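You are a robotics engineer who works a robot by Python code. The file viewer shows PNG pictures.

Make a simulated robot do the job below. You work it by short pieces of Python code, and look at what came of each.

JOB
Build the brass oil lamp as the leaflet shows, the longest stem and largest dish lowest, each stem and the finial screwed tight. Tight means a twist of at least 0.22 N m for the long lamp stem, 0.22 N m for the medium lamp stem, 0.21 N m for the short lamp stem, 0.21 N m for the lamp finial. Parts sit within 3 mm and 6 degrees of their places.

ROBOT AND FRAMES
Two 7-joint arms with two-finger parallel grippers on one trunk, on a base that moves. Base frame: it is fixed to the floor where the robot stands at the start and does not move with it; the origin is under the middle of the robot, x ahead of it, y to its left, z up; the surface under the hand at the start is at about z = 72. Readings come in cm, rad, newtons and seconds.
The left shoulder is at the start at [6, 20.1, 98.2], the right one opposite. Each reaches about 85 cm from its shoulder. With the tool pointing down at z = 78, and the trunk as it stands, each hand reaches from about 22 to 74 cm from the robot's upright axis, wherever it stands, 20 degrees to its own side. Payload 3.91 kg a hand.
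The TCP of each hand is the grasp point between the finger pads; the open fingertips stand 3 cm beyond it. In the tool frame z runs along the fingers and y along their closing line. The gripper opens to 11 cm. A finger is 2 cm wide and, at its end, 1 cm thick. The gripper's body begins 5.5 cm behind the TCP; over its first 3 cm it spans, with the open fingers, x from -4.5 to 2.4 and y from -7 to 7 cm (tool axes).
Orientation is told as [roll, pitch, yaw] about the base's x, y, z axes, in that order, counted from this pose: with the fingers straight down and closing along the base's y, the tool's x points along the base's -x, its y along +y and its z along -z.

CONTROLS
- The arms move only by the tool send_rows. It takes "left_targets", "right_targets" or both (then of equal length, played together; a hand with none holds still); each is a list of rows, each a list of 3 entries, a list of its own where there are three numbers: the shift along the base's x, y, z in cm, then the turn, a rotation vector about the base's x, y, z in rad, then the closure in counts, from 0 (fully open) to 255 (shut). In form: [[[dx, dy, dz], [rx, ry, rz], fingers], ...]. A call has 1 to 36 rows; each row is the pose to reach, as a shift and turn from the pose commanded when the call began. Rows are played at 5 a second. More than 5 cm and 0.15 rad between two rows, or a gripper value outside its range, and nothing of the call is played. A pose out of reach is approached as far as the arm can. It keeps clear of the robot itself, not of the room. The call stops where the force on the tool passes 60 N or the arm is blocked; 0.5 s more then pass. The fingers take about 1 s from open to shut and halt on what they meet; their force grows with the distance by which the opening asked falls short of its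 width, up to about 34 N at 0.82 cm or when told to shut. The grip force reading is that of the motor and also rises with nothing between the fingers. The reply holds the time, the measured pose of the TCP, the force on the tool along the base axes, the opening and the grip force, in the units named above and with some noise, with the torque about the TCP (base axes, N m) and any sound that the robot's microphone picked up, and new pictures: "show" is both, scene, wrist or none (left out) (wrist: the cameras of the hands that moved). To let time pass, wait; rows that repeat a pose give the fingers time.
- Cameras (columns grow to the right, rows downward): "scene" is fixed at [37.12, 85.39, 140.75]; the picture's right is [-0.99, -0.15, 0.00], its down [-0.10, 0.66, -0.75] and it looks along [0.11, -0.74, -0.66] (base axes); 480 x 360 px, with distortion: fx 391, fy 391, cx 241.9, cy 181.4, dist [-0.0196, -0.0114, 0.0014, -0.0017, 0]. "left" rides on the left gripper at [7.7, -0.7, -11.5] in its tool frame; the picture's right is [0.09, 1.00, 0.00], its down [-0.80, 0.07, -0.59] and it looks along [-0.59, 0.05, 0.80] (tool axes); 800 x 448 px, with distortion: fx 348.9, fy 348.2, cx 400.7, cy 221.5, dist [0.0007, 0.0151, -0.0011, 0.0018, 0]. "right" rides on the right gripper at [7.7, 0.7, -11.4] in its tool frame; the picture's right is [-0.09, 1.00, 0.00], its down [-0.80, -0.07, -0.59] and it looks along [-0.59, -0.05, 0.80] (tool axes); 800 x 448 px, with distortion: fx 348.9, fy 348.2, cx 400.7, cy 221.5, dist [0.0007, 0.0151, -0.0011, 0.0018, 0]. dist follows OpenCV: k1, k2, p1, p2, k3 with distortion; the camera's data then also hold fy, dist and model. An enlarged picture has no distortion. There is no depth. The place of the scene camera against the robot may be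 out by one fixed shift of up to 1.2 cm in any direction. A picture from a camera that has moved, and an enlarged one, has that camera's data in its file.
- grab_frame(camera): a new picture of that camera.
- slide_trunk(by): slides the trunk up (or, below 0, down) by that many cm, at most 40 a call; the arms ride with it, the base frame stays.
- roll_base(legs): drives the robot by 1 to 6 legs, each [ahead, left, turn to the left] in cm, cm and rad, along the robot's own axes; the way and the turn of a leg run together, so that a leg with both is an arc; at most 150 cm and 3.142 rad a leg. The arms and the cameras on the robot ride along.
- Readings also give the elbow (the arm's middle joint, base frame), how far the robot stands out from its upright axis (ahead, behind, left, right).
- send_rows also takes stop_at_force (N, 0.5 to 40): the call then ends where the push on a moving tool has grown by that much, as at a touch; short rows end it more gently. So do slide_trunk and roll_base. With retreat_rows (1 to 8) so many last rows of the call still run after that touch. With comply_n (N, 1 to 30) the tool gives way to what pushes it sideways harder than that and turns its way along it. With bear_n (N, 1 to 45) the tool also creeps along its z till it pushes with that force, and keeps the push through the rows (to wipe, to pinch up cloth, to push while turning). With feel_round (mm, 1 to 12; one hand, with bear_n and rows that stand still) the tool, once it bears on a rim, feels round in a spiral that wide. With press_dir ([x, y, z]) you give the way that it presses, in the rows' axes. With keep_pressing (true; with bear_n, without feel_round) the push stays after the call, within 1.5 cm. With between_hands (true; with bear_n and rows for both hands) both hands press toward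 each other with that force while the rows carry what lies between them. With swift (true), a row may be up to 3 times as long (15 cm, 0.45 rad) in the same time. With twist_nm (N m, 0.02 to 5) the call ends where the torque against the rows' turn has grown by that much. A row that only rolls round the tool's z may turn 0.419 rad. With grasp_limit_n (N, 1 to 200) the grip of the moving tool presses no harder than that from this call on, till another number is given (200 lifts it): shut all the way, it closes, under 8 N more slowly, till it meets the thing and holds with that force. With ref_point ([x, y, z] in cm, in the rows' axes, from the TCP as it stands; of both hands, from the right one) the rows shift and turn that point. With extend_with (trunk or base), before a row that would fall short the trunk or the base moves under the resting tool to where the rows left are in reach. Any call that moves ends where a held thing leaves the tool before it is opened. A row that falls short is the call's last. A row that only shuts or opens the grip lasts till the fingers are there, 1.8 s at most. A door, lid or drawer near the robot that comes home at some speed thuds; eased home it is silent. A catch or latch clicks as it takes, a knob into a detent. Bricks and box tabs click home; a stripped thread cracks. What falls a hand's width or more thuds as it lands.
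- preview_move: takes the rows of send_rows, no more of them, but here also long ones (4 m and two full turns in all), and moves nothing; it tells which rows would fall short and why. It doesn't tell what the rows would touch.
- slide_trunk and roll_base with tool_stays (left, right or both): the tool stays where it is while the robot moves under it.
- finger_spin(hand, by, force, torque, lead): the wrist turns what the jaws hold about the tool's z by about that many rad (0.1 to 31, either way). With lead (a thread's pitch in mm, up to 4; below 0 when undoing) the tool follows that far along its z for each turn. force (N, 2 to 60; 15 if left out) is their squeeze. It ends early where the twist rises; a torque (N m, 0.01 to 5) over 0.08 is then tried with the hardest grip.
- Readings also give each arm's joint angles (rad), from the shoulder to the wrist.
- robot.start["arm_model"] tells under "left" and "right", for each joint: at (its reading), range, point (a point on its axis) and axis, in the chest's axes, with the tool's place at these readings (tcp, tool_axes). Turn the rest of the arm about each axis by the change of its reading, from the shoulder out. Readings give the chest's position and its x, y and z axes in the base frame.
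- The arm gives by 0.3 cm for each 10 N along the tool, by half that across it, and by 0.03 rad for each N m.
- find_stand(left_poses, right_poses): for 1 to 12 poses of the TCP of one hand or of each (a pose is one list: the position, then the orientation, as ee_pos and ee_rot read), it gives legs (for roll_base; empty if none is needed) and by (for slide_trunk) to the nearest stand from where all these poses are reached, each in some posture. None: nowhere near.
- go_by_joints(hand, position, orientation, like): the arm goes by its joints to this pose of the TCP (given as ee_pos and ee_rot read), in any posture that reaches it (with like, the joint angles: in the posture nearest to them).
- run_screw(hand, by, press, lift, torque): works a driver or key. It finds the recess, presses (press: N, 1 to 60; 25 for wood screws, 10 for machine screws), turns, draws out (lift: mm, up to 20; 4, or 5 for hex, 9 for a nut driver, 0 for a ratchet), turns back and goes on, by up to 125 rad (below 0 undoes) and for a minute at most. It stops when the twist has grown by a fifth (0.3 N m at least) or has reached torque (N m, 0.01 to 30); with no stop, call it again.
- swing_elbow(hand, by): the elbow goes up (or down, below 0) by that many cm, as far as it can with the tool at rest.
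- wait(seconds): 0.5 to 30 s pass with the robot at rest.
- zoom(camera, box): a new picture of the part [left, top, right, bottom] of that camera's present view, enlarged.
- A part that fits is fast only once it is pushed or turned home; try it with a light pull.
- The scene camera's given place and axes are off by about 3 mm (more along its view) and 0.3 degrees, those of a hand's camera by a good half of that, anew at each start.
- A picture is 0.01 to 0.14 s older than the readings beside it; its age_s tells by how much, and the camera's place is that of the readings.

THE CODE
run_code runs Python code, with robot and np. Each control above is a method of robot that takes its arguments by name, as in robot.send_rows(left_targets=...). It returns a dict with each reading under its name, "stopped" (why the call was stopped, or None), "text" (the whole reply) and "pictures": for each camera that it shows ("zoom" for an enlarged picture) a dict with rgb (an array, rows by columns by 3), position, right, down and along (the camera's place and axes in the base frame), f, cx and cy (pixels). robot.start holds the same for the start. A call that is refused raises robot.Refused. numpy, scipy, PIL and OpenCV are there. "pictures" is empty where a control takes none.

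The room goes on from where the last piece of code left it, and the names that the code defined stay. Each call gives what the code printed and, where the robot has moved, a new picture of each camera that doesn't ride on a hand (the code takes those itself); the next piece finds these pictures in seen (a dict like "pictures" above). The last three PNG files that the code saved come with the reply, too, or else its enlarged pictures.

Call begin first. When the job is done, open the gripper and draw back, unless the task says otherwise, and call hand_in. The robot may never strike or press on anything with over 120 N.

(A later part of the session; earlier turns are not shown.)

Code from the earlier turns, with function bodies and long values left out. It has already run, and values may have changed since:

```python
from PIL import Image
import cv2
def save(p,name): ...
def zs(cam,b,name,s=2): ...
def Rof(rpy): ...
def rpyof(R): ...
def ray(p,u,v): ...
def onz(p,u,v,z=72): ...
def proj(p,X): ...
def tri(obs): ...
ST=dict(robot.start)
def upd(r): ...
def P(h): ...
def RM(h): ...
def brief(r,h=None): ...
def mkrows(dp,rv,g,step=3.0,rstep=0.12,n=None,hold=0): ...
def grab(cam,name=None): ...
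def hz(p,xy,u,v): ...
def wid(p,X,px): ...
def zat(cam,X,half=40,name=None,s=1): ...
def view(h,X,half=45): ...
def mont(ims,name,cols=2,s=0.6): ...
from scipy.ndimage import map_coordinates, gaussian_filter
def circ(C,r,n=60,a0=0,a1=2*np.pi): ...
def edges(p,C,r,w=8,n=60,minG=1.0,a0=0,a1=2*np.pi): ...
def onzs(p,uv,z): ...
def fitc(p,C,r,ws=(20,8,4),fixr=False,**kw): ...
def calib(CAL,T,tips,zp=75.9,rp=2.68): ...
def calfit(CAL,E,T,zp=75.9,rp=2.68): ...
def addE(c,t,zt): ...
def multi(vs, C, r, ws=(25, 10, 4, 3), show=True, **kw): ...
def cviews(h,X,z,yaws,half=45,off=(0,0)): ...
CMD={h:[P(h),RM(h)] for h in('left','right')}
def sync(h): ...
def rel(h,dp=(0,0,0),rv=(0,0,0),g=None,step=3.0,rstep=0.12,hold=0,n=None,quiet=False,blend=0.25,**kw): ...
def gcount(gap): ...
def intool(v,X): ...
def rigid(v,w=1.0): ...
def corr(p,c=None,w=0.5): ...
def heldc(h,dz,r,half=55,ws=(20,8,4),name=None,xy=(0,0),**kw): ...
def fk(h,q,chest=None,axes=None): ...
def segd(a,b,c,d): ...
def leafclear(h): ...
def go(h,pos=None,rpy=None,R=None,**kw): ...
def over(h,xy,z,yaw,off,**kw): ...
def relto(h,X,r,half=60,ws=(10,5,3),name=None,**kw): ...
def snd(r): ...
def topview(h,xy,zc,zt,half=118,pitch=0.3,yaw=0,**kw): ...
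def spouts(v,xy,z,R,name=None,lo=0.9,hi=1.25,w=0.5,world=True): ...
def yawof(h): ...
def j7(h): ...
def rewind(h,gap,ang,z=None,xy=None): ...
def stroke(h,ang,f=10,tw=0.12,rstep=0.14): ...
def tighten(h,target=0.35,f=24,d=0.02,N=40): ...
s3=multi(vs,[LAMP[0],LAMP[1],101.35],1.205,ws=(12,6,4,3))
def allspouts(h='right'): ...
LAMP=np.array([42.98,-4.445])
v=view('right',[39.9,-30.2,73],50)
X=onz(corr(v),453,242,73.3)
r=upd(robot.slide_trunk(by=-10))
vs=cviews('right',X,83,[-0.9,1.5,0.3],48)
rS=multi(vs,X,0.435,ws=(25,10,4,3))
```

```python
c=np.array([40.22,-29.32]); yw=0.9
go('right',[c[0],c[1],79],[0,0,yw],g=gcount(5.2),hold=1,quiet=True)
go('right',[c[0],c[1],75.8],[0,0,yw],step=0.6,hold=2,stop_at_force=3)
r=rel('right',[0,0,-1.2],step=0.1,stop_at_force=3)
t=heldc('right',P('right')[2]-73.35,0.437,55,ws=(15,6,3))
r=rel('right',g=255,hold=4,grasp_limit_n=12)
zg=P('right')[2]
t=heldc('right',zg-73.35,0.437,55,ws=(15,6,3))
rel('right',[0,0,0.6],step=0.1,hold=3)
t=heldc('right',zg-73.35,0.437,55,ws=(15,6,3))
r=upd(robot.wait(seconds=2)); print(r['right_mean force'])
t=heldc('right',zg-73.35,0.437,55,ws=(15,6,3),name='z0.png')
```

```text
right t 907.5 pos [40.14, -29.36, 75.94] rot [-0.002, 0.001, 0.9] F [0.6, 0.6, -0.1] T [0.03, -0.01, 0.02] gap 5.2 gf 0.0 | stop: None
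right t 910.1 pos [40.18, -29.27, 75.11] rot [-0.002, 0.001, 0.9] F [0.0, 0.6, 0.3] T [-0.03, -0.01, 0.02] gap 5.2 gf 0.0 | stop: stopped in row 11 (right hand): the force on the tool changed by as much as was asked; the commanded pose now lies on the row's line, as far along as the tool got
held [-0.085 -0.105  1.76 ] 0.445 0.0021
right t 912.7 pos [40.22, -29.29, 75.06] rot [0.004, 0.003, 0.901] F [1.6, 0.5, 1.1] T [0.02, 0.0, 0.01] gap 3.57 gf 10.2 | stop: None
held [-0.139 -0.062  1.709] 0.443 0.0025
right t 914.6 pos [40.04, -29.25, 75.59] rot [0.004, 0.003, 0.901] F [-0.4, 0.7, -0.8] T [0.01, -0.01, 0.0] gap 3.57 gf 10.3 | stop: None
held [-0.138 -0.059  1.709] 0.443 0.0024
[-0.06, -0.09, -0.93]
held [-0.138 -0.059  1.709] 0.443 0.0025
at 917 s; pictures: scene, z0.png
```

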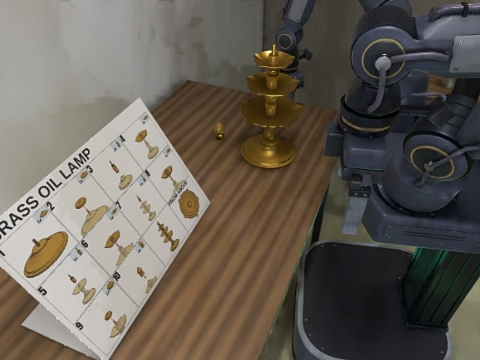

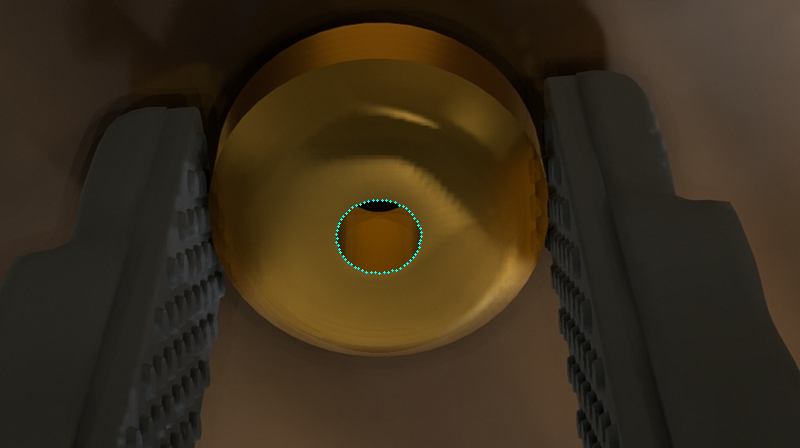

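```python
off=np.array([-0.08,-0.03,0])
rel('right',[0,0,2],step=0.4,quiet=True)
go('right',[45,-24,86],step=1.0,quiet=True)
go('right',[45,-22,104],step=1.2,quiet=True)
t=heldc('right',zg-73.35,0.437,55,ws=(15,6,3))
r=upd(robot.slide_trunk(by=6,tool_stays='right')); sync('left'); sync('right'); brief(r,'right')
go('right',[45,-20,110],[0,0,0.5],step=1.0,quiet=True)
over('right',LAMP,110,0.5,off,step=1.2,hold=1)
over('right',LAMP,107.5,0.5,off,step=0.5,hold=2,stop_at_force=3)
t=heldc('right',zg-73.35,0.437,55,ws=(15,6,3))
r=rel('right',[0,0,-3.5],step=0.11,stop_at_force=3)
v=view('right',P('right')+[0,0,-1.7],55); save(v,'z0.png')
zz=zs('scene',[250,30,300,75],'z1.png',2)
```

```text
held [-0.137 -0.061  1.709] 0.443 0.0025
right t 926.0 pos [45.03, -22.08, 104.09] rot [0.004, 0.003, 0.901] F [-0.7, -0.5, -1.3] T [-0.01, 0.0, -0.03] gap 3.57 gf 9.9 | stop: None
right t 931.3 pos [42.84, -4.36, 109.98] rot [0.001, -0.008, 0.5] F [-0.1, -0.7, -0.8] T [-0.02, 0.0, -0.01] gap 3.57 gf 10.6 | stop: None
right t 932.9 pos [42.89, -4.37, 107.63] rot [0.001, -0.008, 0.5] F [0.1, 0.0, -0.7] T [0.02, -0.01, 0.0] gap 3.57 gf 10.0 | stop: None
held [-0.14  -0.062  1.711] 0.446 0.0028
right t 939.8 pos [42.78, -4.28, 104.19] rot [-0.002, -0.006, 0.5] F [-0.8, -0.5, -1.9] T [-0.03, -0.01, -0.01] gap 3.57 gf 10.0 | stop: stopped in row 32 (right hand): the force on the tool changed by as much as was asked; the commanded pose now lies on the row's line, as far along as the tool got
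at 940 s; pictures: scene, z0.png, z1.png
```

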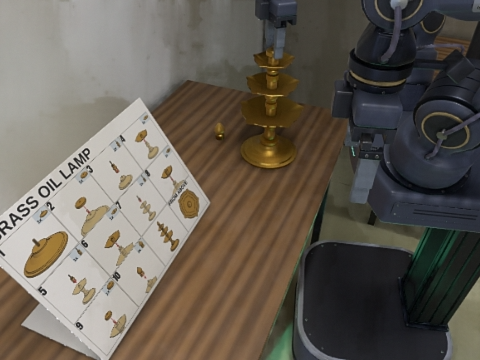

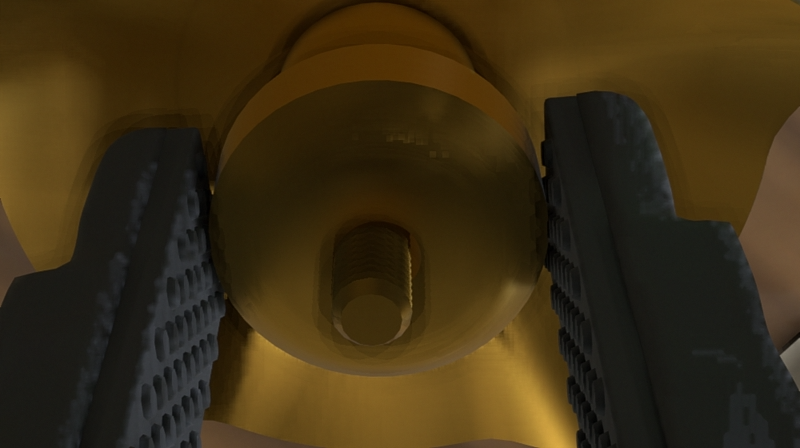

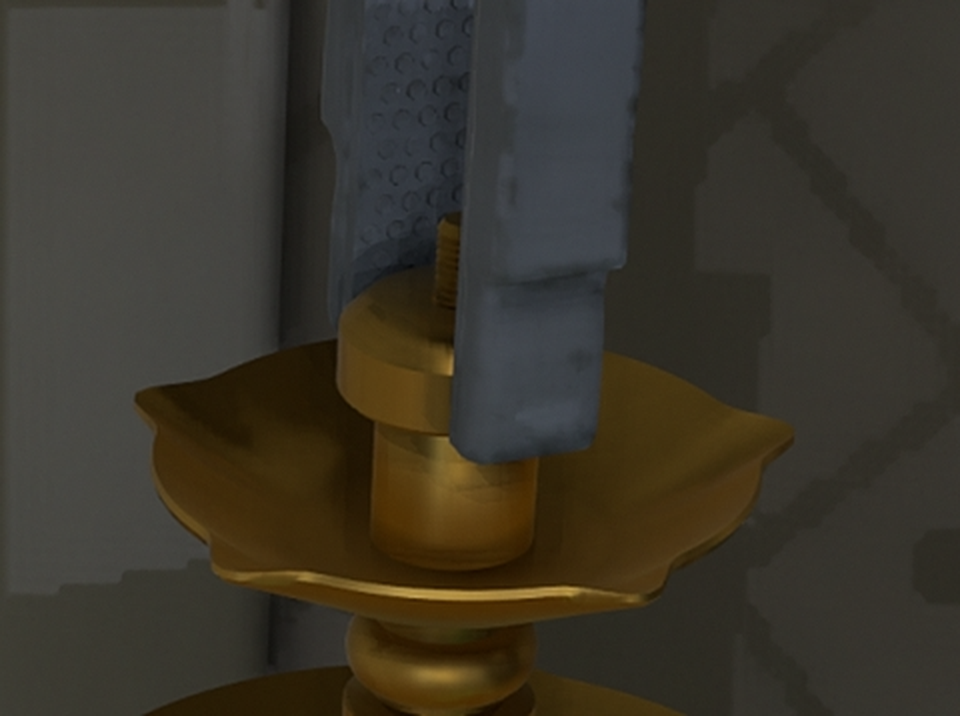

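```python
rel('right',[0,0,-0.04],hold=2)
rel('right',g=gcount(5.2),hold=3,grasp_limit_n=200)
rel('right',[0,0,7],step=1.2,quiet=True)
vs=cviews('right',[LAMP[0],LAMP[1],103.2],111,[-1.3,0,1.3,2.5],55)
s3=multi(vs,[LAMP[0],LAMP[1],102.25],1.8,ws=(12,6,4,3))
s4=multi(vs,[s3[0],s3[1],103.9],0.30,ws=(6,4,3),show=False)
def lampclear(h):
    pts,_=fk(h,ST[h+'_joint angles'])
    L=np.vstack([circ([*LAMP,86.6],8.95),circ([*LAMP,94.1],7.15),circ([*LAMP,100.6],5.3),circ([*LAMP,104],0.5)])
    t=np.linspace(0,1,60)[:,None]
    return [round(float(np.linalg.norm((pts[i]+(pts[j]-pts[i])*t)[:,None]-L[None],axis=2).min()),1) for i,j in((3,4),(4,5),(5,7))]
go('right',[60,-11,110],[0,0,2.8],quiet=True)
print(ST['right_joint angles'],lampclear('right'))
go('right',[60,-10.5,95],[0,0,2.8],step=1.5,stop_at_force=4,hold=1)
print(ST['right_joint angles'],lampclear('right'),ST['right_elbow'])
v1=view('right',[58.1,-9.45,76],40); save(v1,'z0.png')
```

```text
right t 940.5 pos [42.78, -4.28, 104.2] rot [-0.002, -0.006, 0.5] F [0.4, -0.2, -0.7] T [-0.03, 0.0, -0.01] gap 3.57 gf 10.0 | stop: None
right t 942.1 pos [42.96, -4.29, 104.24] rot [-0.002, -0.006, 0.5] F [0.8, 0.1, -0.8] T [-0.02, -0.02, 0.02] gap 5.27 gf 0.0 | stop: None
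  [ 42.922  -4.325 102.25 ] 1.801 0.0032 59
  [ 42.983  -4.413 102.25 ] 1.797 0.0035 59
  [ 43.081  -4.341 102.25 ] 1.794 0.0024 58
  [ 43.054  -4.345 102.25 ] 1.793 0.0027 58
joint [ 43.018  -4.354 102.209   1.8  ] 0.0382
  [ 42.953  -4.377 103.9  ] 0.322 0.0109 49
  [ 42.981  -4.46  103.9  ] 0.322 0.0051 46
  [ 43.073  -4.432 103.9  ] 0.297 0.0018 60
  [ 43.069  -4.427 103.9  ] 0.297 0.0023 60
joint [ 43.029  -4.413 103.808   0.312] 0.0263
[-0.129, 0.597, 0.059, 1.246, -0.386, 1.377, -2.532] [32.8, 30.5, 15.9]
right t 962.4 pos [60.01, -10.59, 95.03] rot [0.001, 0.003, 2.798] F [-0.3, -0.3, 0.2] T [-0.02, 0.01, -0.01] gap 5.27 gf 0.0 | stop: None
[-0.066, 0.771, 0.01, 1.443, -0.431, 0.993, -2.477] [25.7, 19.7, 11.0] [34.96, -18.72, 132.51]
at 962 s; pictures: scene, m.png, z0.png
```

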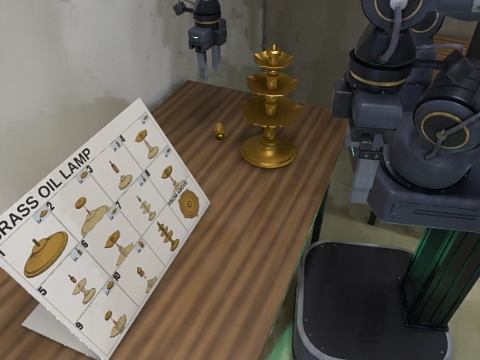

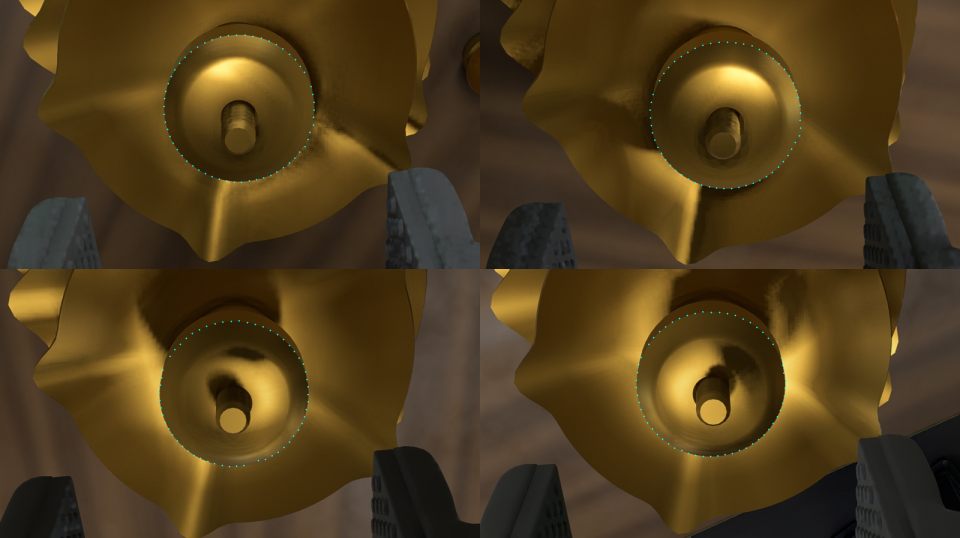

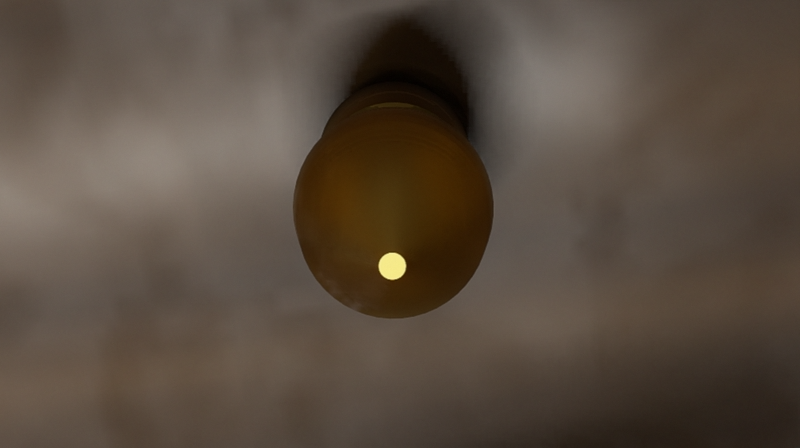

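```python
X=onz(corr(v1),392,266,77.33); print(X)
vs=[v1]
for pos,yw in (([62,-16,87],2.0),([66,-6,87],3.1),([X[0],X[1],85],2.8)):
    go('right',pos,[0,0,yw],step=1.5,stop_at_force=4,hold=2,quiet=True); print(lampclear('right'))
    vs.append(view('right',[X[0],X[1],76.6],42))
fT=multi(vs,X,0.205,ws=(20,8,4,3))
zz=zs('scene',[180,50,300,170],'z1.png',2)
```

```text
[57.932 -9.372 77.33 ]
[21.9, 17.2, 13.0]
Traceback (most recent call last):
  File "code98", line 4, in <module>
    go('right',pos,[0,0,yw],step=1.5,stop_at_force=4,hold=2,quiet=True); print(lampclear('right'))
    ~~^^^^^^^^^^^^^^^^^^^^^^^^^^^^^^^^^^^^^^^^^^^^^^^^^^^^^^^^^^^^^^^^^
  File "code49", line 9, in go
    if abs(j7+alt)>2.95: raise RuntimeError(f'wrist limit j7={j7} roll={roll}')
                         ^^^^^^^^^^^^^^^^^^^^^^^^^^^^^^^^^^^^^^^^^^^^^^^^^^^^^^
RuntimeError: wrist limit j7=-1.892 roll=-1.0995002203567874
at 967 s; pictures: scene, 1094_zoom.png
```

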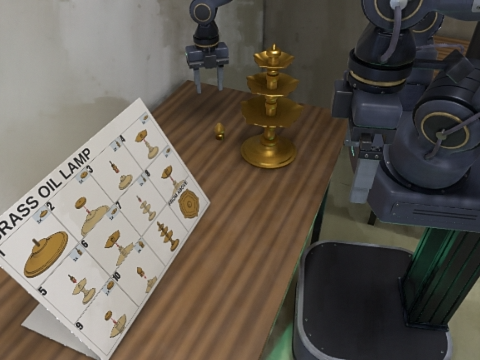

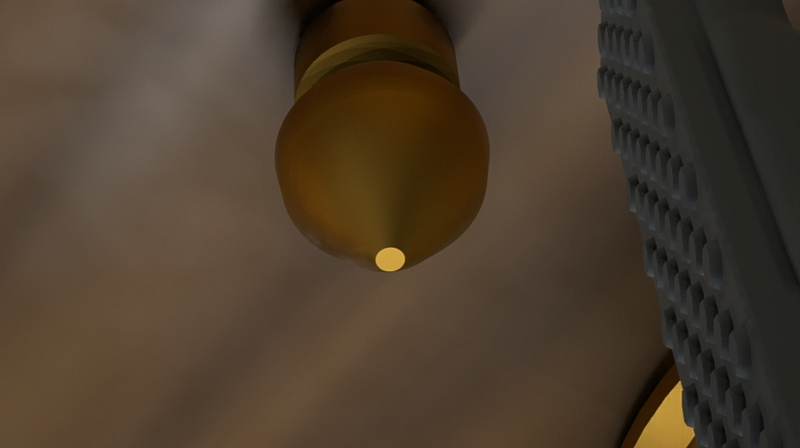

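```python
go('right',[61,-11,87],[0,0,2.75],step=1.5,stop_at_force=4,hold=1,quiet=True)
go('right',[X[0],X[1],85],[0,0,2.8],step=1.0,stop_at_force=3,hold=2); print(lampclear('right'),ST['right_joint angles'])
vs.append(view('right',[X[0],X[1],76.6],42))
fT=multi(vs,X,0.205,ws=(20,8,4,3))
zz=zs('scene',[180,50,300,170],'z1.png',2)
```

```text
right t 971.6 pos [57.98, -9.32, 85.18] rot [0.001, -0.001, 2.8] F [0.9, 0.4, -0.5] T [-0.02, 0.03, -0.01] gap 5.27 gf 0.0 | stop: None
[20.2, 11.5, 6.7] [-0.04, 0.927, -0.023, 1.546, -0.501, 0.742, -2.389]
  [57.936 -9.371 77.33 ] 0.204 0.0026 60
  [58.056 -9.296 77.33 ] 0.203 0.0005 60
  [58.061 -9.387 77.33 ] 0.203 0.0024 60
joint [58.083 -9.404 77.488  0.206] 0.023
at 972 s; pictures: scene, m.png, z1.png
```

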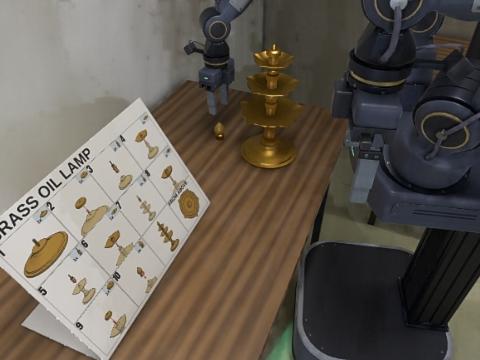

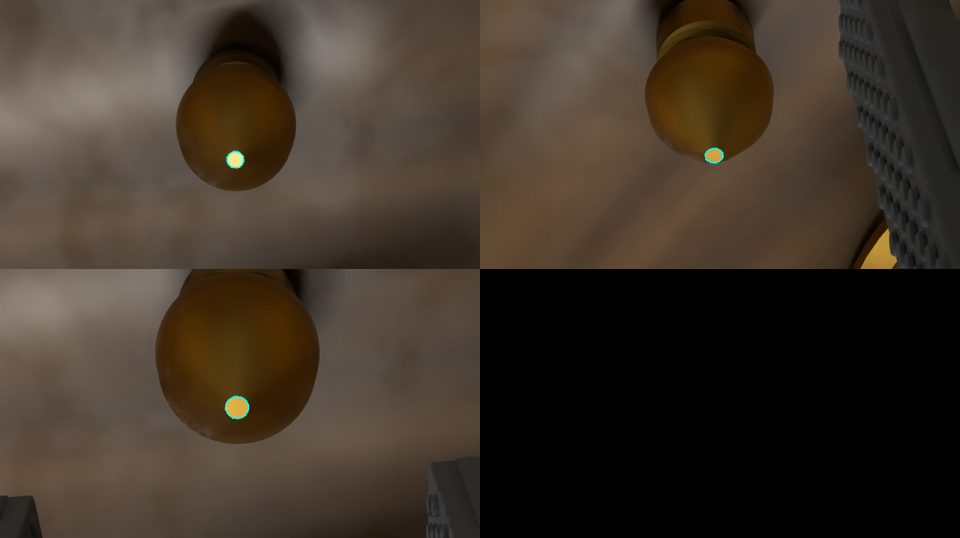

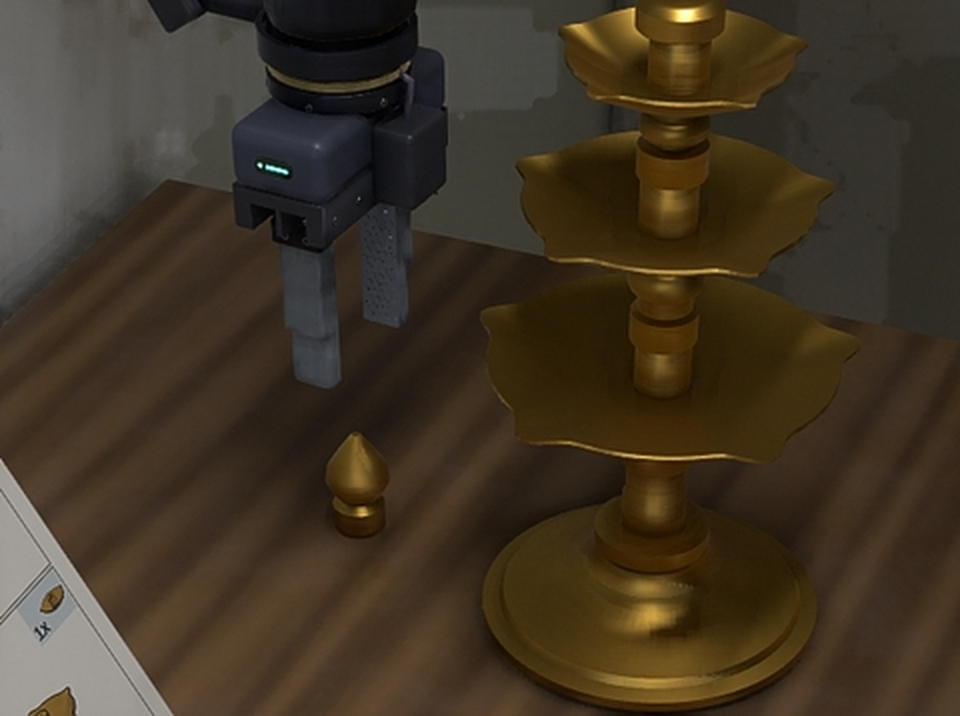

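```python
c=np.array([58.06,-9.38])
for z in (82,79.5,76.7):
    r=go('right',[c[0],c[1],z],[0,0,2.8],g=gcount(4.8),step=0.5,stop_at_force=2.5,hold=1); cl=lampclear('right'); print(cl)
    if r['stopped'] or cl[1]<8.3: break
zz=zs('scene',[180,20,320,170],'z1.png',2)
t=heldc('right',P('right')[2]-77.4,0.205,55,ws=(15,6,3),name='z0.png')
```

```text
right t 973.6 pos [58.04, -9.54, 82.12] rot [0.001, -0.003, 2.8] F [-0.2, -1.2, 0.0] T [0.02, 0.02, -0.01] gap 4.75 gf 0.1 | stop: None
[18.2, 10.1, 6.8]
right t 975.2 pos [58.16, -9.42, 79.45] rot [0.002, -0.003, 2.8] F [0.8, 0.2, -0.2] T [0.01, 0.0, -0.01] gap 4.75 gf 0.0 | stop: None
[16.6, 9.1, 6.8]
right t 976.8 pos [58.02, -9.29, 76.7] rot [-0.003, 0.004, 2.797] F [0.1, 0.6, 0.9] T [-0.02, 0.03, 0.0] gap 4.75 gf 0.0 | stop: None
[14.8, 8.0, 6.6]
held [-0.012 -0.066 -0.7  ] 0.203 0.0022
at 977 s; pictures: scene, z1.png, z0.png
```

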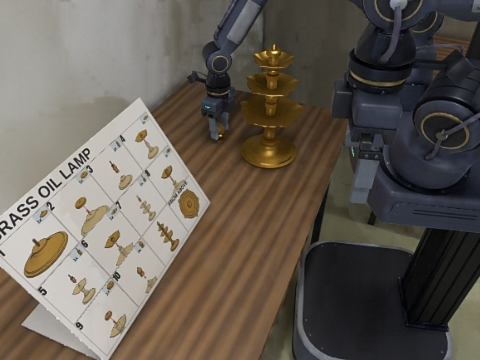

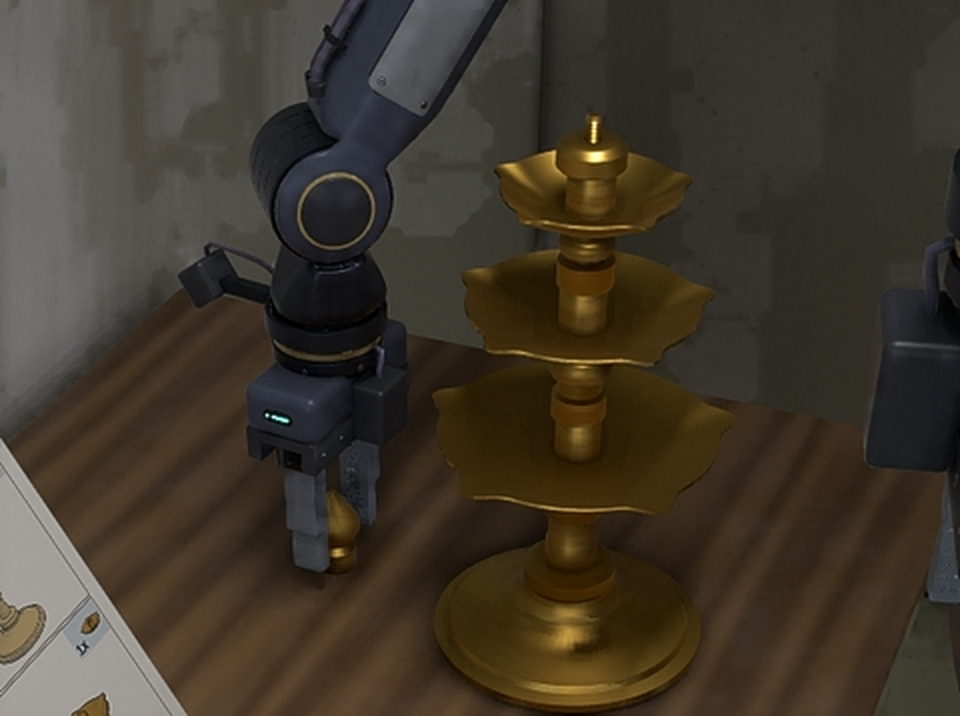

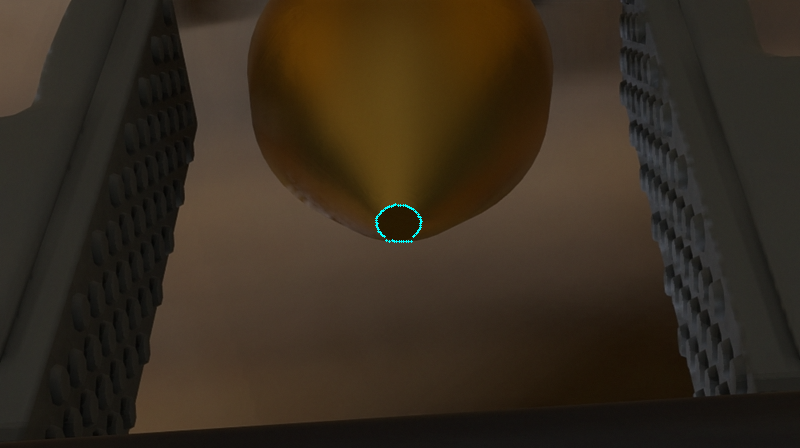

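```python
rel('right',g=255,hold=4,grasp_limit_n=200)
zg=P('right')[2]
t=heldc('right',zg-77.4,0.205,55,ws=(15,6,3))
rel('right',[0,0,1],step=0.3,hold=2)
t=heldc('right',zg-77.4,0.205,55,ws=(15,6,3))
go('right',[62,-12,82],step=1.2,quiet=True)
go('right',[61,-12,100],step=2,quiet=True)
go('right',[56,-10,112.5],step=2,quiet=True)
LAMP=np.array([43.0,-4.43]); off=np.array([t[0]*0.7,-0.02,0])
over('right',LAMP,112.5,2.8,off,step=1.5,hold=1)
print(ST['right_joint angles'])
t=heldc('right',zg-77.4,0.205,55,ws=(15,6,3))
v=view('right',P('right')+[0,0,-2.5],70); save(v,'z0.png')
```

```text
right t 978.4 pos [58.06, -9.28, 76.74] rot [-0.001, 0.002, 2.797] F [-0.1, 0.0, -1.1] T [-0.02, 0.01, -0.01] gap 3.06 gf 34.1 | stop: None
held [-0.08  -0.065 -0.66 ] 0.203 0.0025
right t 979.6 pos [58.02, -9.21, 77.7] rot [-0.002, -0.001, 2.798] F [-0.9, 0.3, -1.2] T [0.0, 0.0, 0.05] gap 3.06 gf 33.3 | stop: None
held [-0.079 -0.066 -0.66 ] 0.202 0.0024
right t 988.6 pos [42.97, -4.64, 112.44] rot [-0.002, 0.001, 2.798] F [0.1, 0.2, -2.0] T [0.01, 0.01, -0.02] gap 3.06 gf 33.5 | stop: None
[-0.297, 0.195, 0.173, 1.82, -0.358, 1.307, -2.206]
held [-0.08  -0.067 -0.66 ] 0.204 0.0027
at 989 s; pictures: scene, z0.png
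```

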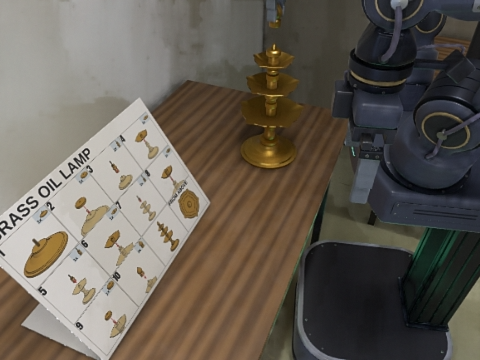

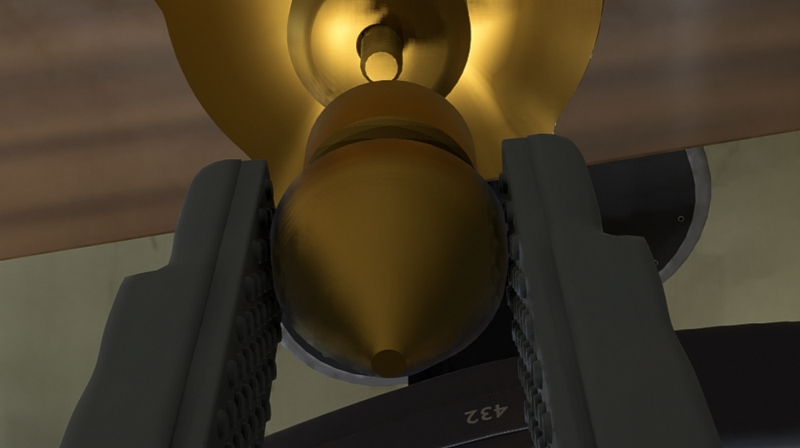

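```python
q=corr(v,w=1)
st=intool(v,onz(q,381,66,103.87)); print('stud in tool',st)
a_=onz(q,388,80,v['tcp'][2]-4.72); d=a_[:2]-q['position'][:2]; d/=np.linalg.norm(d); print('foot',intool(v,a_+np.r_[d*1.29,0]))
print(CMD['right'][0],P('right'))
over('right',LAMP,110,2.8,off,step=0.6,hold=2)
relto('right',[LAMP[0],LAMP[1],102.22],1.8,60,name='z0.png',a0=2.8+np.pi-1.3,a1=2.8+np.pi+1.3,fixr=True)
```

```text
stud in tool [-0.051 -0.223  8.57 ]
foot [-0.084 -0.102  4.72 ]
[ 43.027  -4.511 112.485] [ 42.97  -4.64 112.44]
right t 990.0 pos [43.01, -4.46, 109.96] rot [-0.002, 0.001, 2.798] F [-0.1, -0.5, -2.2] T [0.01, -0.01, 0.0] gap 3.06 gf 33.7 | stop: None
in tool [-0.061 -0.045  7.74 ] r 1.8 0.0158 23
at 990 s; pictures: scene, z0.png
```

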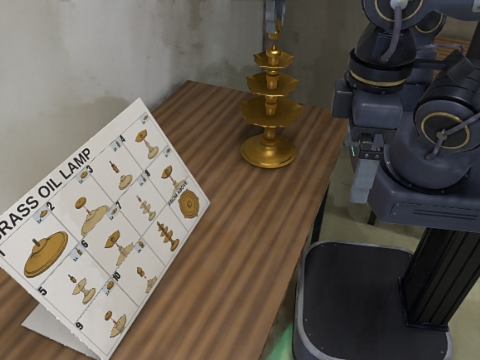

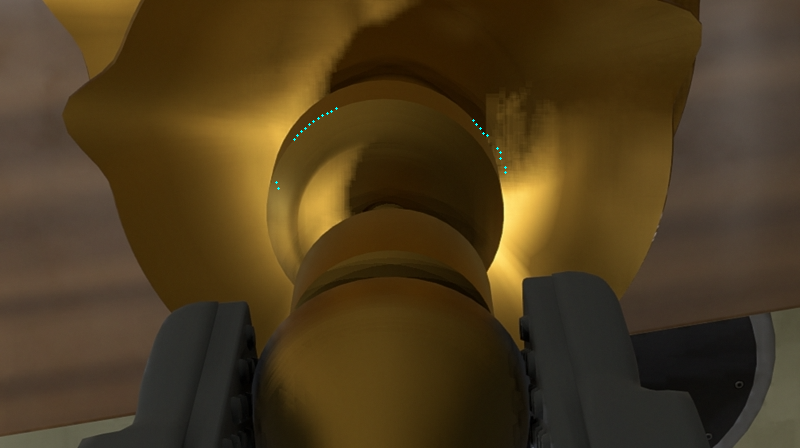

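```python
rel('right',[0,0.03,-0.9],step=0.3,hold=1,stop_at_force=3)
r=rel('right',[0,0,-1.9],step=0.06,stop_at_force=4)
t=heldc('right',zg-77.4,0.205,55,ws=(15,6,3))
zz=zs('scene',[252,22,297,67],'z1.png',2)
```

```text
right t 991.3 pos [43.02, -4.35, 109.04] rot [-0.002, 0.001, 2.798] F [0.2, -0.6, -2.0] T [0.01, -0.05, 0.01] gap 3.06 gf 34.1 | stop: None
right t 995.1 pos [42.9, -4.5, 108.22] rot [0.0, -0.002, 2.798] F [-2.1, -0.7, -2.4] T [-0.02, 0.09, 0.0] gap 3.06 gf 34.1 | stop: stopped in row 17 (right hand): the force on the tool changed by as much as was asked; the commanded pose now lies on the row's line, as far along as the tool got
held [-0.073 -0.066 -0.66 ] 0.202 0.0023
at 995 s; pictures: scene, z1.png
```

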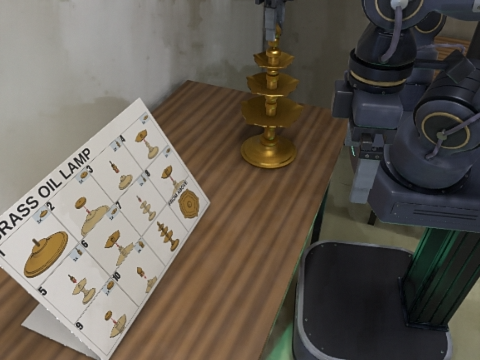

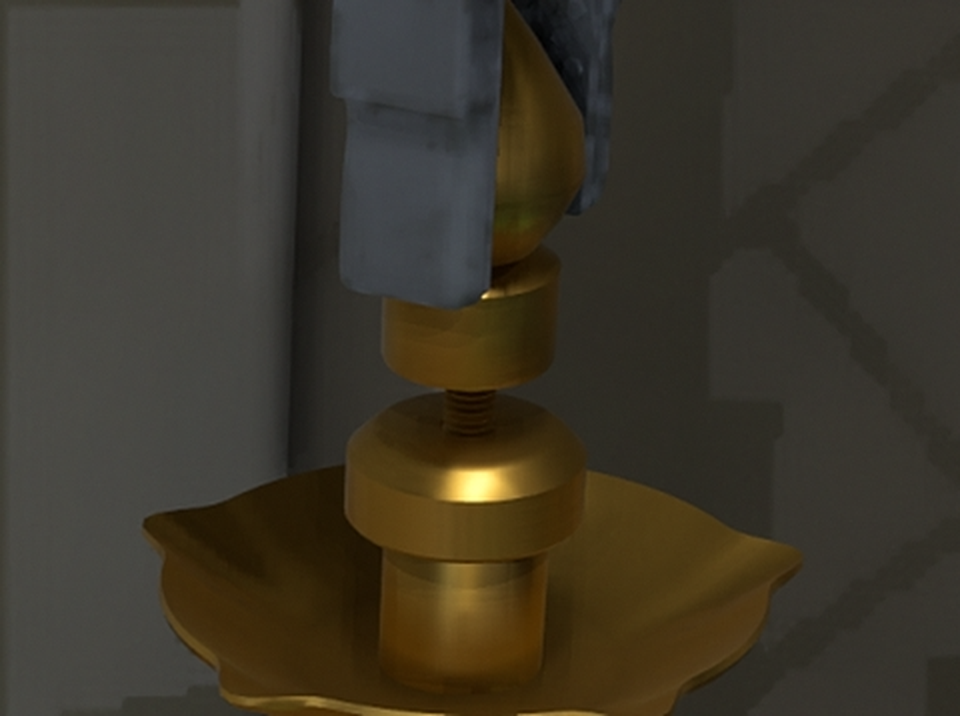

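```python
rel('right',[-0.05,-0.01,0],hold=3)
r=rel('right',[0,0,-1.0],step=0.05,stop_at_force=5)
t=heldc('right',zg-77.4,0.205,55,ws=(15,6,3))
zz=zs('scene',[252,22,297,67],'z1.png',2)
```

```text
right t 996.0 pos [43.01, -4.5, 108.35] rot [-0.002, 0.001, 2.798] F [0.4, -0.2, -1.5] T [0.0, -0.03, 0.01] gap 3.06 gf 34.4 | stop: None
right t 1000.4 pos [42.99, -4.55, 107.71] rot [0.0, -0.001, 2.798] F [-2.2, -1.2, -2.0] T [0.0, 0.0, -0.02] gap 3.06 gf 33.8 | stop: stopped in row 19 (right hand): the force on the tool changed by as much as was asked; the commanded pose now lies on the row's line, as far along as the tool got
held [-0.072 -0.061 -0.66 ] 0.201 0.0024
at 1000 s; pictures: scene, z1.png
```

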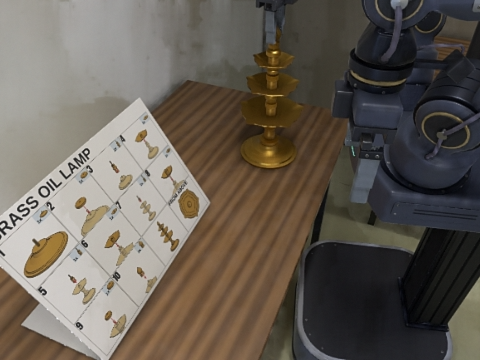

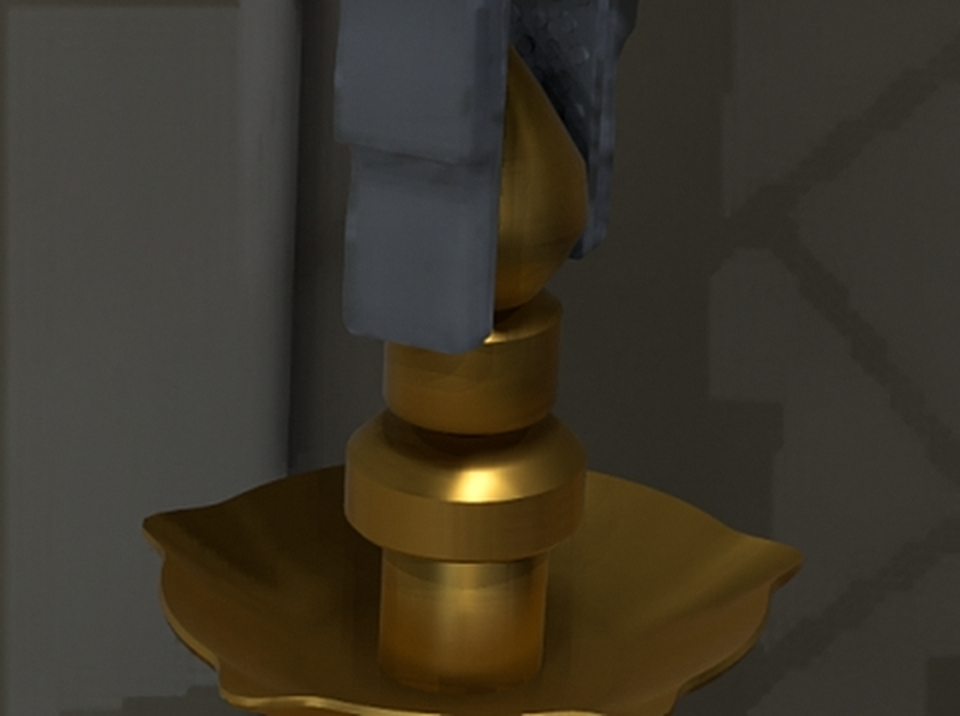

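```python
rel('right',[-0.03,-0.015,0],hold=2)
r=rel('right',[0,0,0],[0,0,-4.8],rstep=0.145,bear_n=5,twist_nm=0.15,ref_point=(RM('right')@np.array([-0.05,0,0])).tolist()); print(ST['right_joint angles'],snd(r))
LR=np.array([42.97,-4.45])
if not r['stopped']:
  for k in range(4):
    rewind('right',4.6,4.6,xy=LR)
    r=stroke('right',4.6,rstep=0.14,tw=0.11)
    if r['stopped']: break
zz=zs('scene',[252,22,297,67],'z1.png',2)
```

```text
right t 1001.0 pos [42.99, -4.55, 107.71] rot [0.0, -0.001, 2.798] F [-2.1, -1.1, -1.2] T [0.02, -0.01, 0.0] gap 3.06 gf 34.0 | stop: None
right t 1008.3 pos [42.89, -4.55, 107.52] rot [0.001, -0.005, -1.998] F [-1.8, -4.5, 3.9] T [0.04, -0.03, 0.05] gap 3.06 gf 33.9 | stop: None
[-0.791, 0.279, -0.452, 1.916, -0.236, 1.108, 2.463] []
right t 1016.7 pos [42.87, -4.42, 107.4] rot [0.006, 0.004, 2.598] F [-1.8, -4.7, 0.4] T [0.02, -0.04, 0.0] gap 3.17 gf 7.4 | stop: None
right t 1024.0 pos [42.93, -4.45, 107.36] rot [0.0, -0.001, -1.999] F [-1.5, -3.0, -0.6] T [-0.07, -0.08, -0.03] gap 3.15 gf 7.3 | stop: None
turned 4.6 j [-0.785, 0.281, -0.449, 1.923, -0.234, 1.094, 2.464] []
right t 1031.5 pos [42.86, -4.32, 107.32] rot [0.002, 0.007, 2.604] F [-1.6, -3.9, 1.7] T [-0.08, 0.02, 0.0] gap 3.1 gf 8.1 | stop: None
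right t 1038.5 pos [42.91, -4.41, 107.19] rot [-0.005, 0.001, -1.999] F [-1.6, -1.8, -0.3] T [-0.05, -0.02, 0.02] gap 3.1 gf 7.9 | stop: None
turned 4.6 j [-0.764, 0.279, -0.429, 1.923, -0.236, 1.1, 2.463] []
right t 1046.1 pos [42.98, -4.38, 107.11] rot [0.004, -0.001, 2.61] F [-2.3, 2.2, -0.2] T [0.02, 0.03, 0.04] gap 3.14 gf 7.7 | stop: None
right t 1053.1 pos [43.01, -4.4, 107.06] rot [-0.008, 0.002, -1.992] F [-3.3, 1.5, 0.0] T [-0.02, -0.01, -0.01] gap 3.15 gf 8.3 | stop: None
turned 4.6 j [-0.749, 0.278, -0.414, 1.925, -0.239, 1.096, 2.459] []
right t 1060.8 pos [42.8, -4.46, 107.11] rot [0.003, 0.0, 2.61] F [0.1, 2.6, 0.6] T [0.05, -0.01, 0.0] gap 3.13 gf 6.6 | stop: None
right t 1062.3 pos [42.85, -4.53, 107.09] rot [0.001, -0.003, 2.165] F [1.0, 0.3, 2.1] T [0.06, -0.01, -0.05] gap 3.11 gf 5.9 | stop: stopped in row 4 (right hand): the torque grew by the amount asked; the commanded pose is now the measured one
turned 0.44 j [-0.278, 0.26, 0.14, 1.929, -0.389, 1.133, -1.552] []
at 1062 s; pictures: scene, z1.png
```

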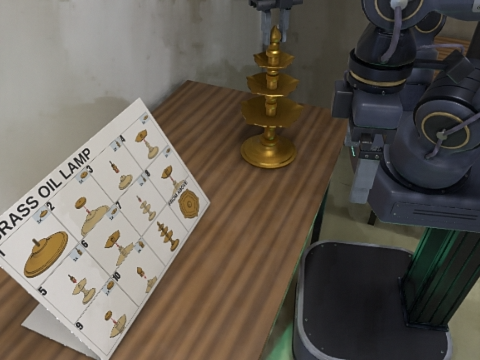

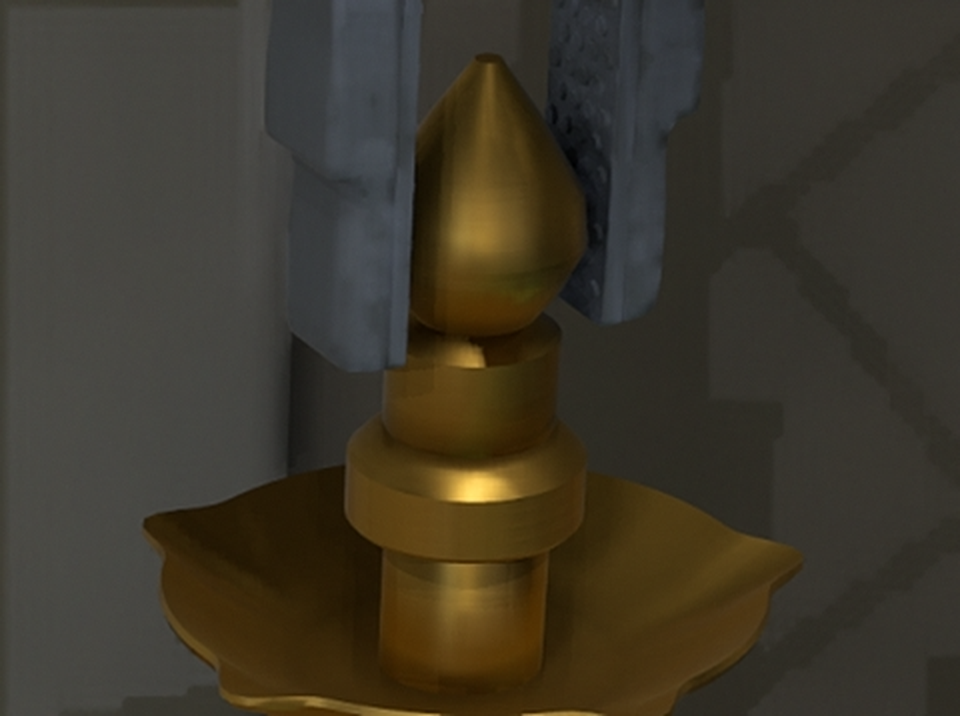

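```python
tighten('right',0.315,f=200,N=45)
zz=zs('scene',[232,20,322,130],'z1.png',2)
```

```text
right t 1063.1 pos [42.85, -4.53, 107.09] rot [0.001, -0.003, 2.165] F [0.6, -1.9, 1.2] T [-0.02, 0.02, 0.01] gap 3.04 gf 31.3 | stop: None
[(2.146, 0.13), (2.134, 0.13), (2.11, 0.16), (2.094, 0.14), (2.07, 0.14), (2.055, 0.15), (2.03, 0.13), (2.014, 0.15), (1.992, 0.14), (1.971, 0.18), (1.951, 0.19), (1.937, 0.2), (1.913, 0.15), (1.89, 0.2), (1.872, 0.25), (1.852, 0.18), (1.835, 0.26), (1.814, 0.18), (1.793, 0.19), (1.778, 0.26), (1.755, 0.23), (1.734, 0.19), (1.713, 0.21), (1.694, 0.23), (1.672, 0.21), (1.653, 0.23), (1.633, 0.21), (1.612, 0.22), (1.594, 0.22), (1.574, 0.29), (1.555, 0.3), (1.536, 0.26), (1.517, 0.29), (1.496, 0.27), (1.479, 0.3), (1.457, 0.34), (1.437, 0.31)]
right t 1081.9 pos [42.79, -4.53, 107.08] rot [0.003, 0.002, 1.437] F [0.8, -1.1, 1.6] T [0.02, 0.01, 0.31] gap 3.04 gf 31.5 | stop: None
at 1082 s; pictures: scene, z1.png
```

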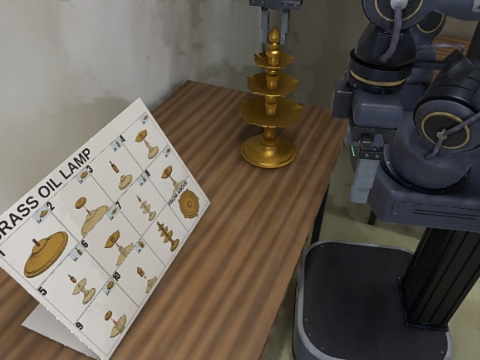

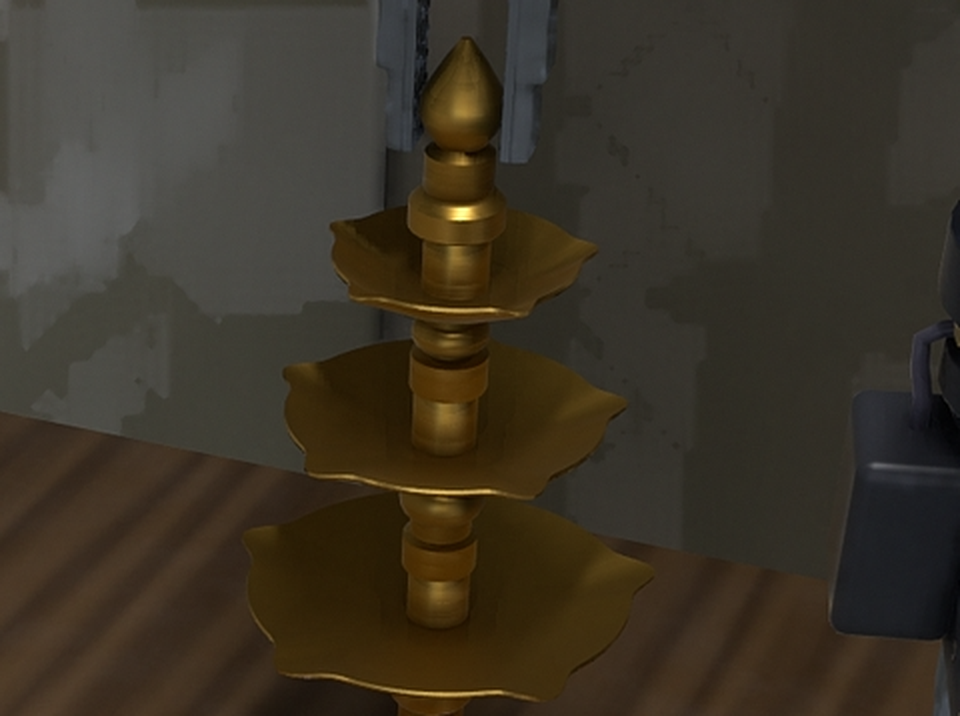

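```python
rel('right',rv=[0,0,0.012],quiet=True)
rel('right',g=gcount(6),hold=3,grasp_limit_n=200)
rel('right',[0,0,8],step=1.2,quiet=True)
go('right',[LAMP[0],LAMP[1],118],[0,0,0],quiet=True)
r=upd(robot.slide_trunk(by=6)); sync('left'); sync('right')
d2=topview('right',LAMP,143,92,half=60); print(P('right')); save(d2,'z1.png')
def spouts2(v,xy,z,R,A,name=None):
    q=corr(v); im=gaussian_filter(v['rgb'].astype(float),(0.8,0.8,0)); L=np.log(im+8)
    G=np.sqrt(sum(np.gradient(L[...,k],axis=a)**2 for k in range(3) for a in (0,1))); G=gaussian_filter(np.minimum(G,0.06),0.7)
    th=np.radians(np.arange(0,360,0.5))
    def pts(x):
        d=(th-x[0]+np.pi/5)%(2*np.pi/5)-np.pi/5; m=R*(1+x[3])+A*np.exp(-(d/0.134)**2)
        return proj(q,np.c_[xy[0]+x[1]+m*np.cos(th),xy[1]+x[2]+m*np.sin(th),np.full(len(th),z)])
    def sc(x): p=pts(x); return map_coordinates(G,[p[:,1],p[:,0]],order=1).mean()
    from scipy.optimize import minimize
    b=max(((sc([a,dx,dy,0]),a,dx,dy) for a in np.radians(np.arange(40,66,1)) for dx in (-.12,-.06,0,.06,.12) for dy in (-.12,-.06,0,.06,.12)))
    x=np.r_[b[1:],0]; x=minimize(lambda y:-sc(y),x,method='Nelder-Mead',options=dict(initial_simplex=np.vstack([x,x+np.diag([.01,.03,.03,.004])]),xatol=1e-4,fatol=1e-7)).x
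    print('spouts',round(np.degrees(x[0]),2),x[1:].round(3)); return pts(x)
o=d2['rgb'].copy()
for z,R,A in ((86.6,7.71,1.22),(94.1,6.16,0.97),(100.6,4.56,0.705)):
    for a in spouts2(d2,LAMP,z,R,A)[::5]: cv2.circle(o,tuple(np.round(a).astype(int)),1,(0,255,255),-1)
Image.fromarray(o).save('z0.png')
```

```text
right t 1083.7 pos [42.84, -4.43, 106.88] rot [0.003, 0.003, 1.434] F [-0.5, -0.2, -0.2] T [-0.01, -0.01, 0.01] gap 5.95 gf 0.0 | stop: None
[ 47.03  -5.02 129.82]
spouts 52.26 [0.034 0.019 0.002]
spouts 50.13 [0.119 0.031 0.005]
spouts 50.05 [0.011 0.068 0.002]
at 1091 s; pictures: scene, z1.png, z0.png
```

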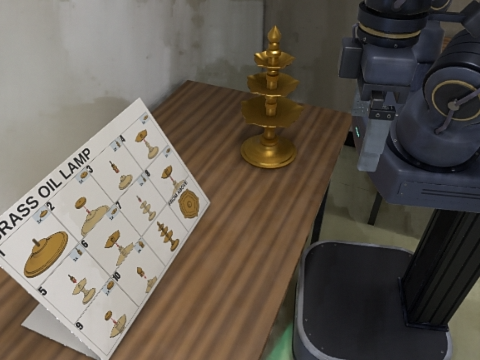

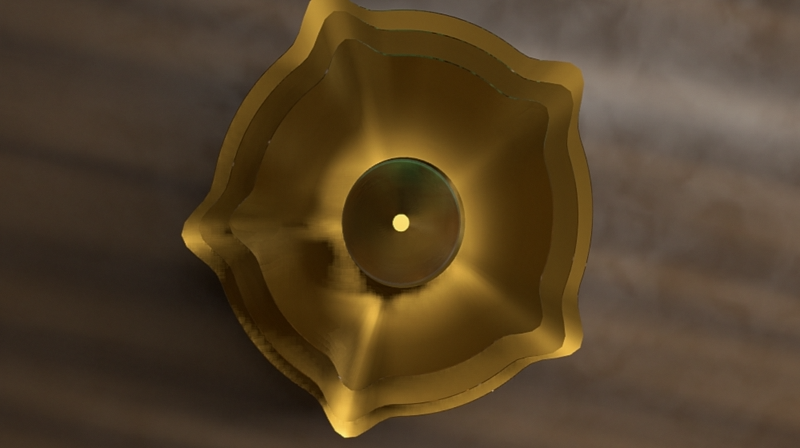

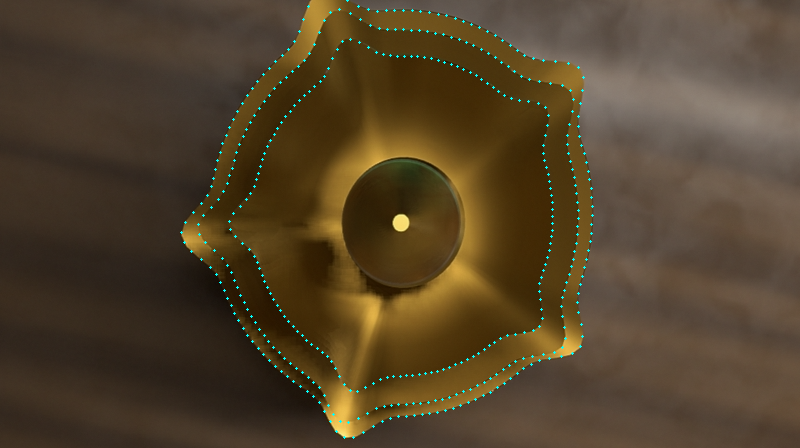

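```python
go('right',[42,-26,125],[0,0,0],quiet=True)
go('right',[40,-32,112],[0,0,0],g=0,hold=1)
ims=[]
for b in ([65,180,115,230],[120,135,170,190],[95,295,140,340],[130,255,170,300]):
    z=robot.zoom(camera='scene',box=b)['pictures']['zoom']; ims.append(z['rgb'])
mont(ims,'z0.png',2,1.0)
zz=zs('scene',[175,15,375,175],'z1.png',2.4)
a=zs('scene',[248,112,292,150],'z2.png',2)
r=upd(robot.wait(seconds=2)); brief(r)
```

```text
right t 1094.9 pos [39.97, -31.93, 112.18] rot [0.003, -0.003, 0.002] F [0.5, -0.3, 0.5] T [0.01, 0.02, 0.01] gap 10.99 gf 0.0 | stop: None
left t 1096.9 pos [28.05, 42.1, 113.95] rot [0.002, -0.001, 0.001] F [0.9, -0.4, -0.8] T [0.02, -0.02, 0.03] gap 11.0 gf 0.1 | stop: None
right t 1096.9 pos [39.97, -31.93, 112.18] rot [0.003, -0.003, 0.002] F [0.2, 1.2, -0.7] T [0.0, -0.01, -0.01] gap 10.99 gf 0.0 | stop: None
at 1097 s; pictures: scene, z0.png, z1.png, z2.png
```

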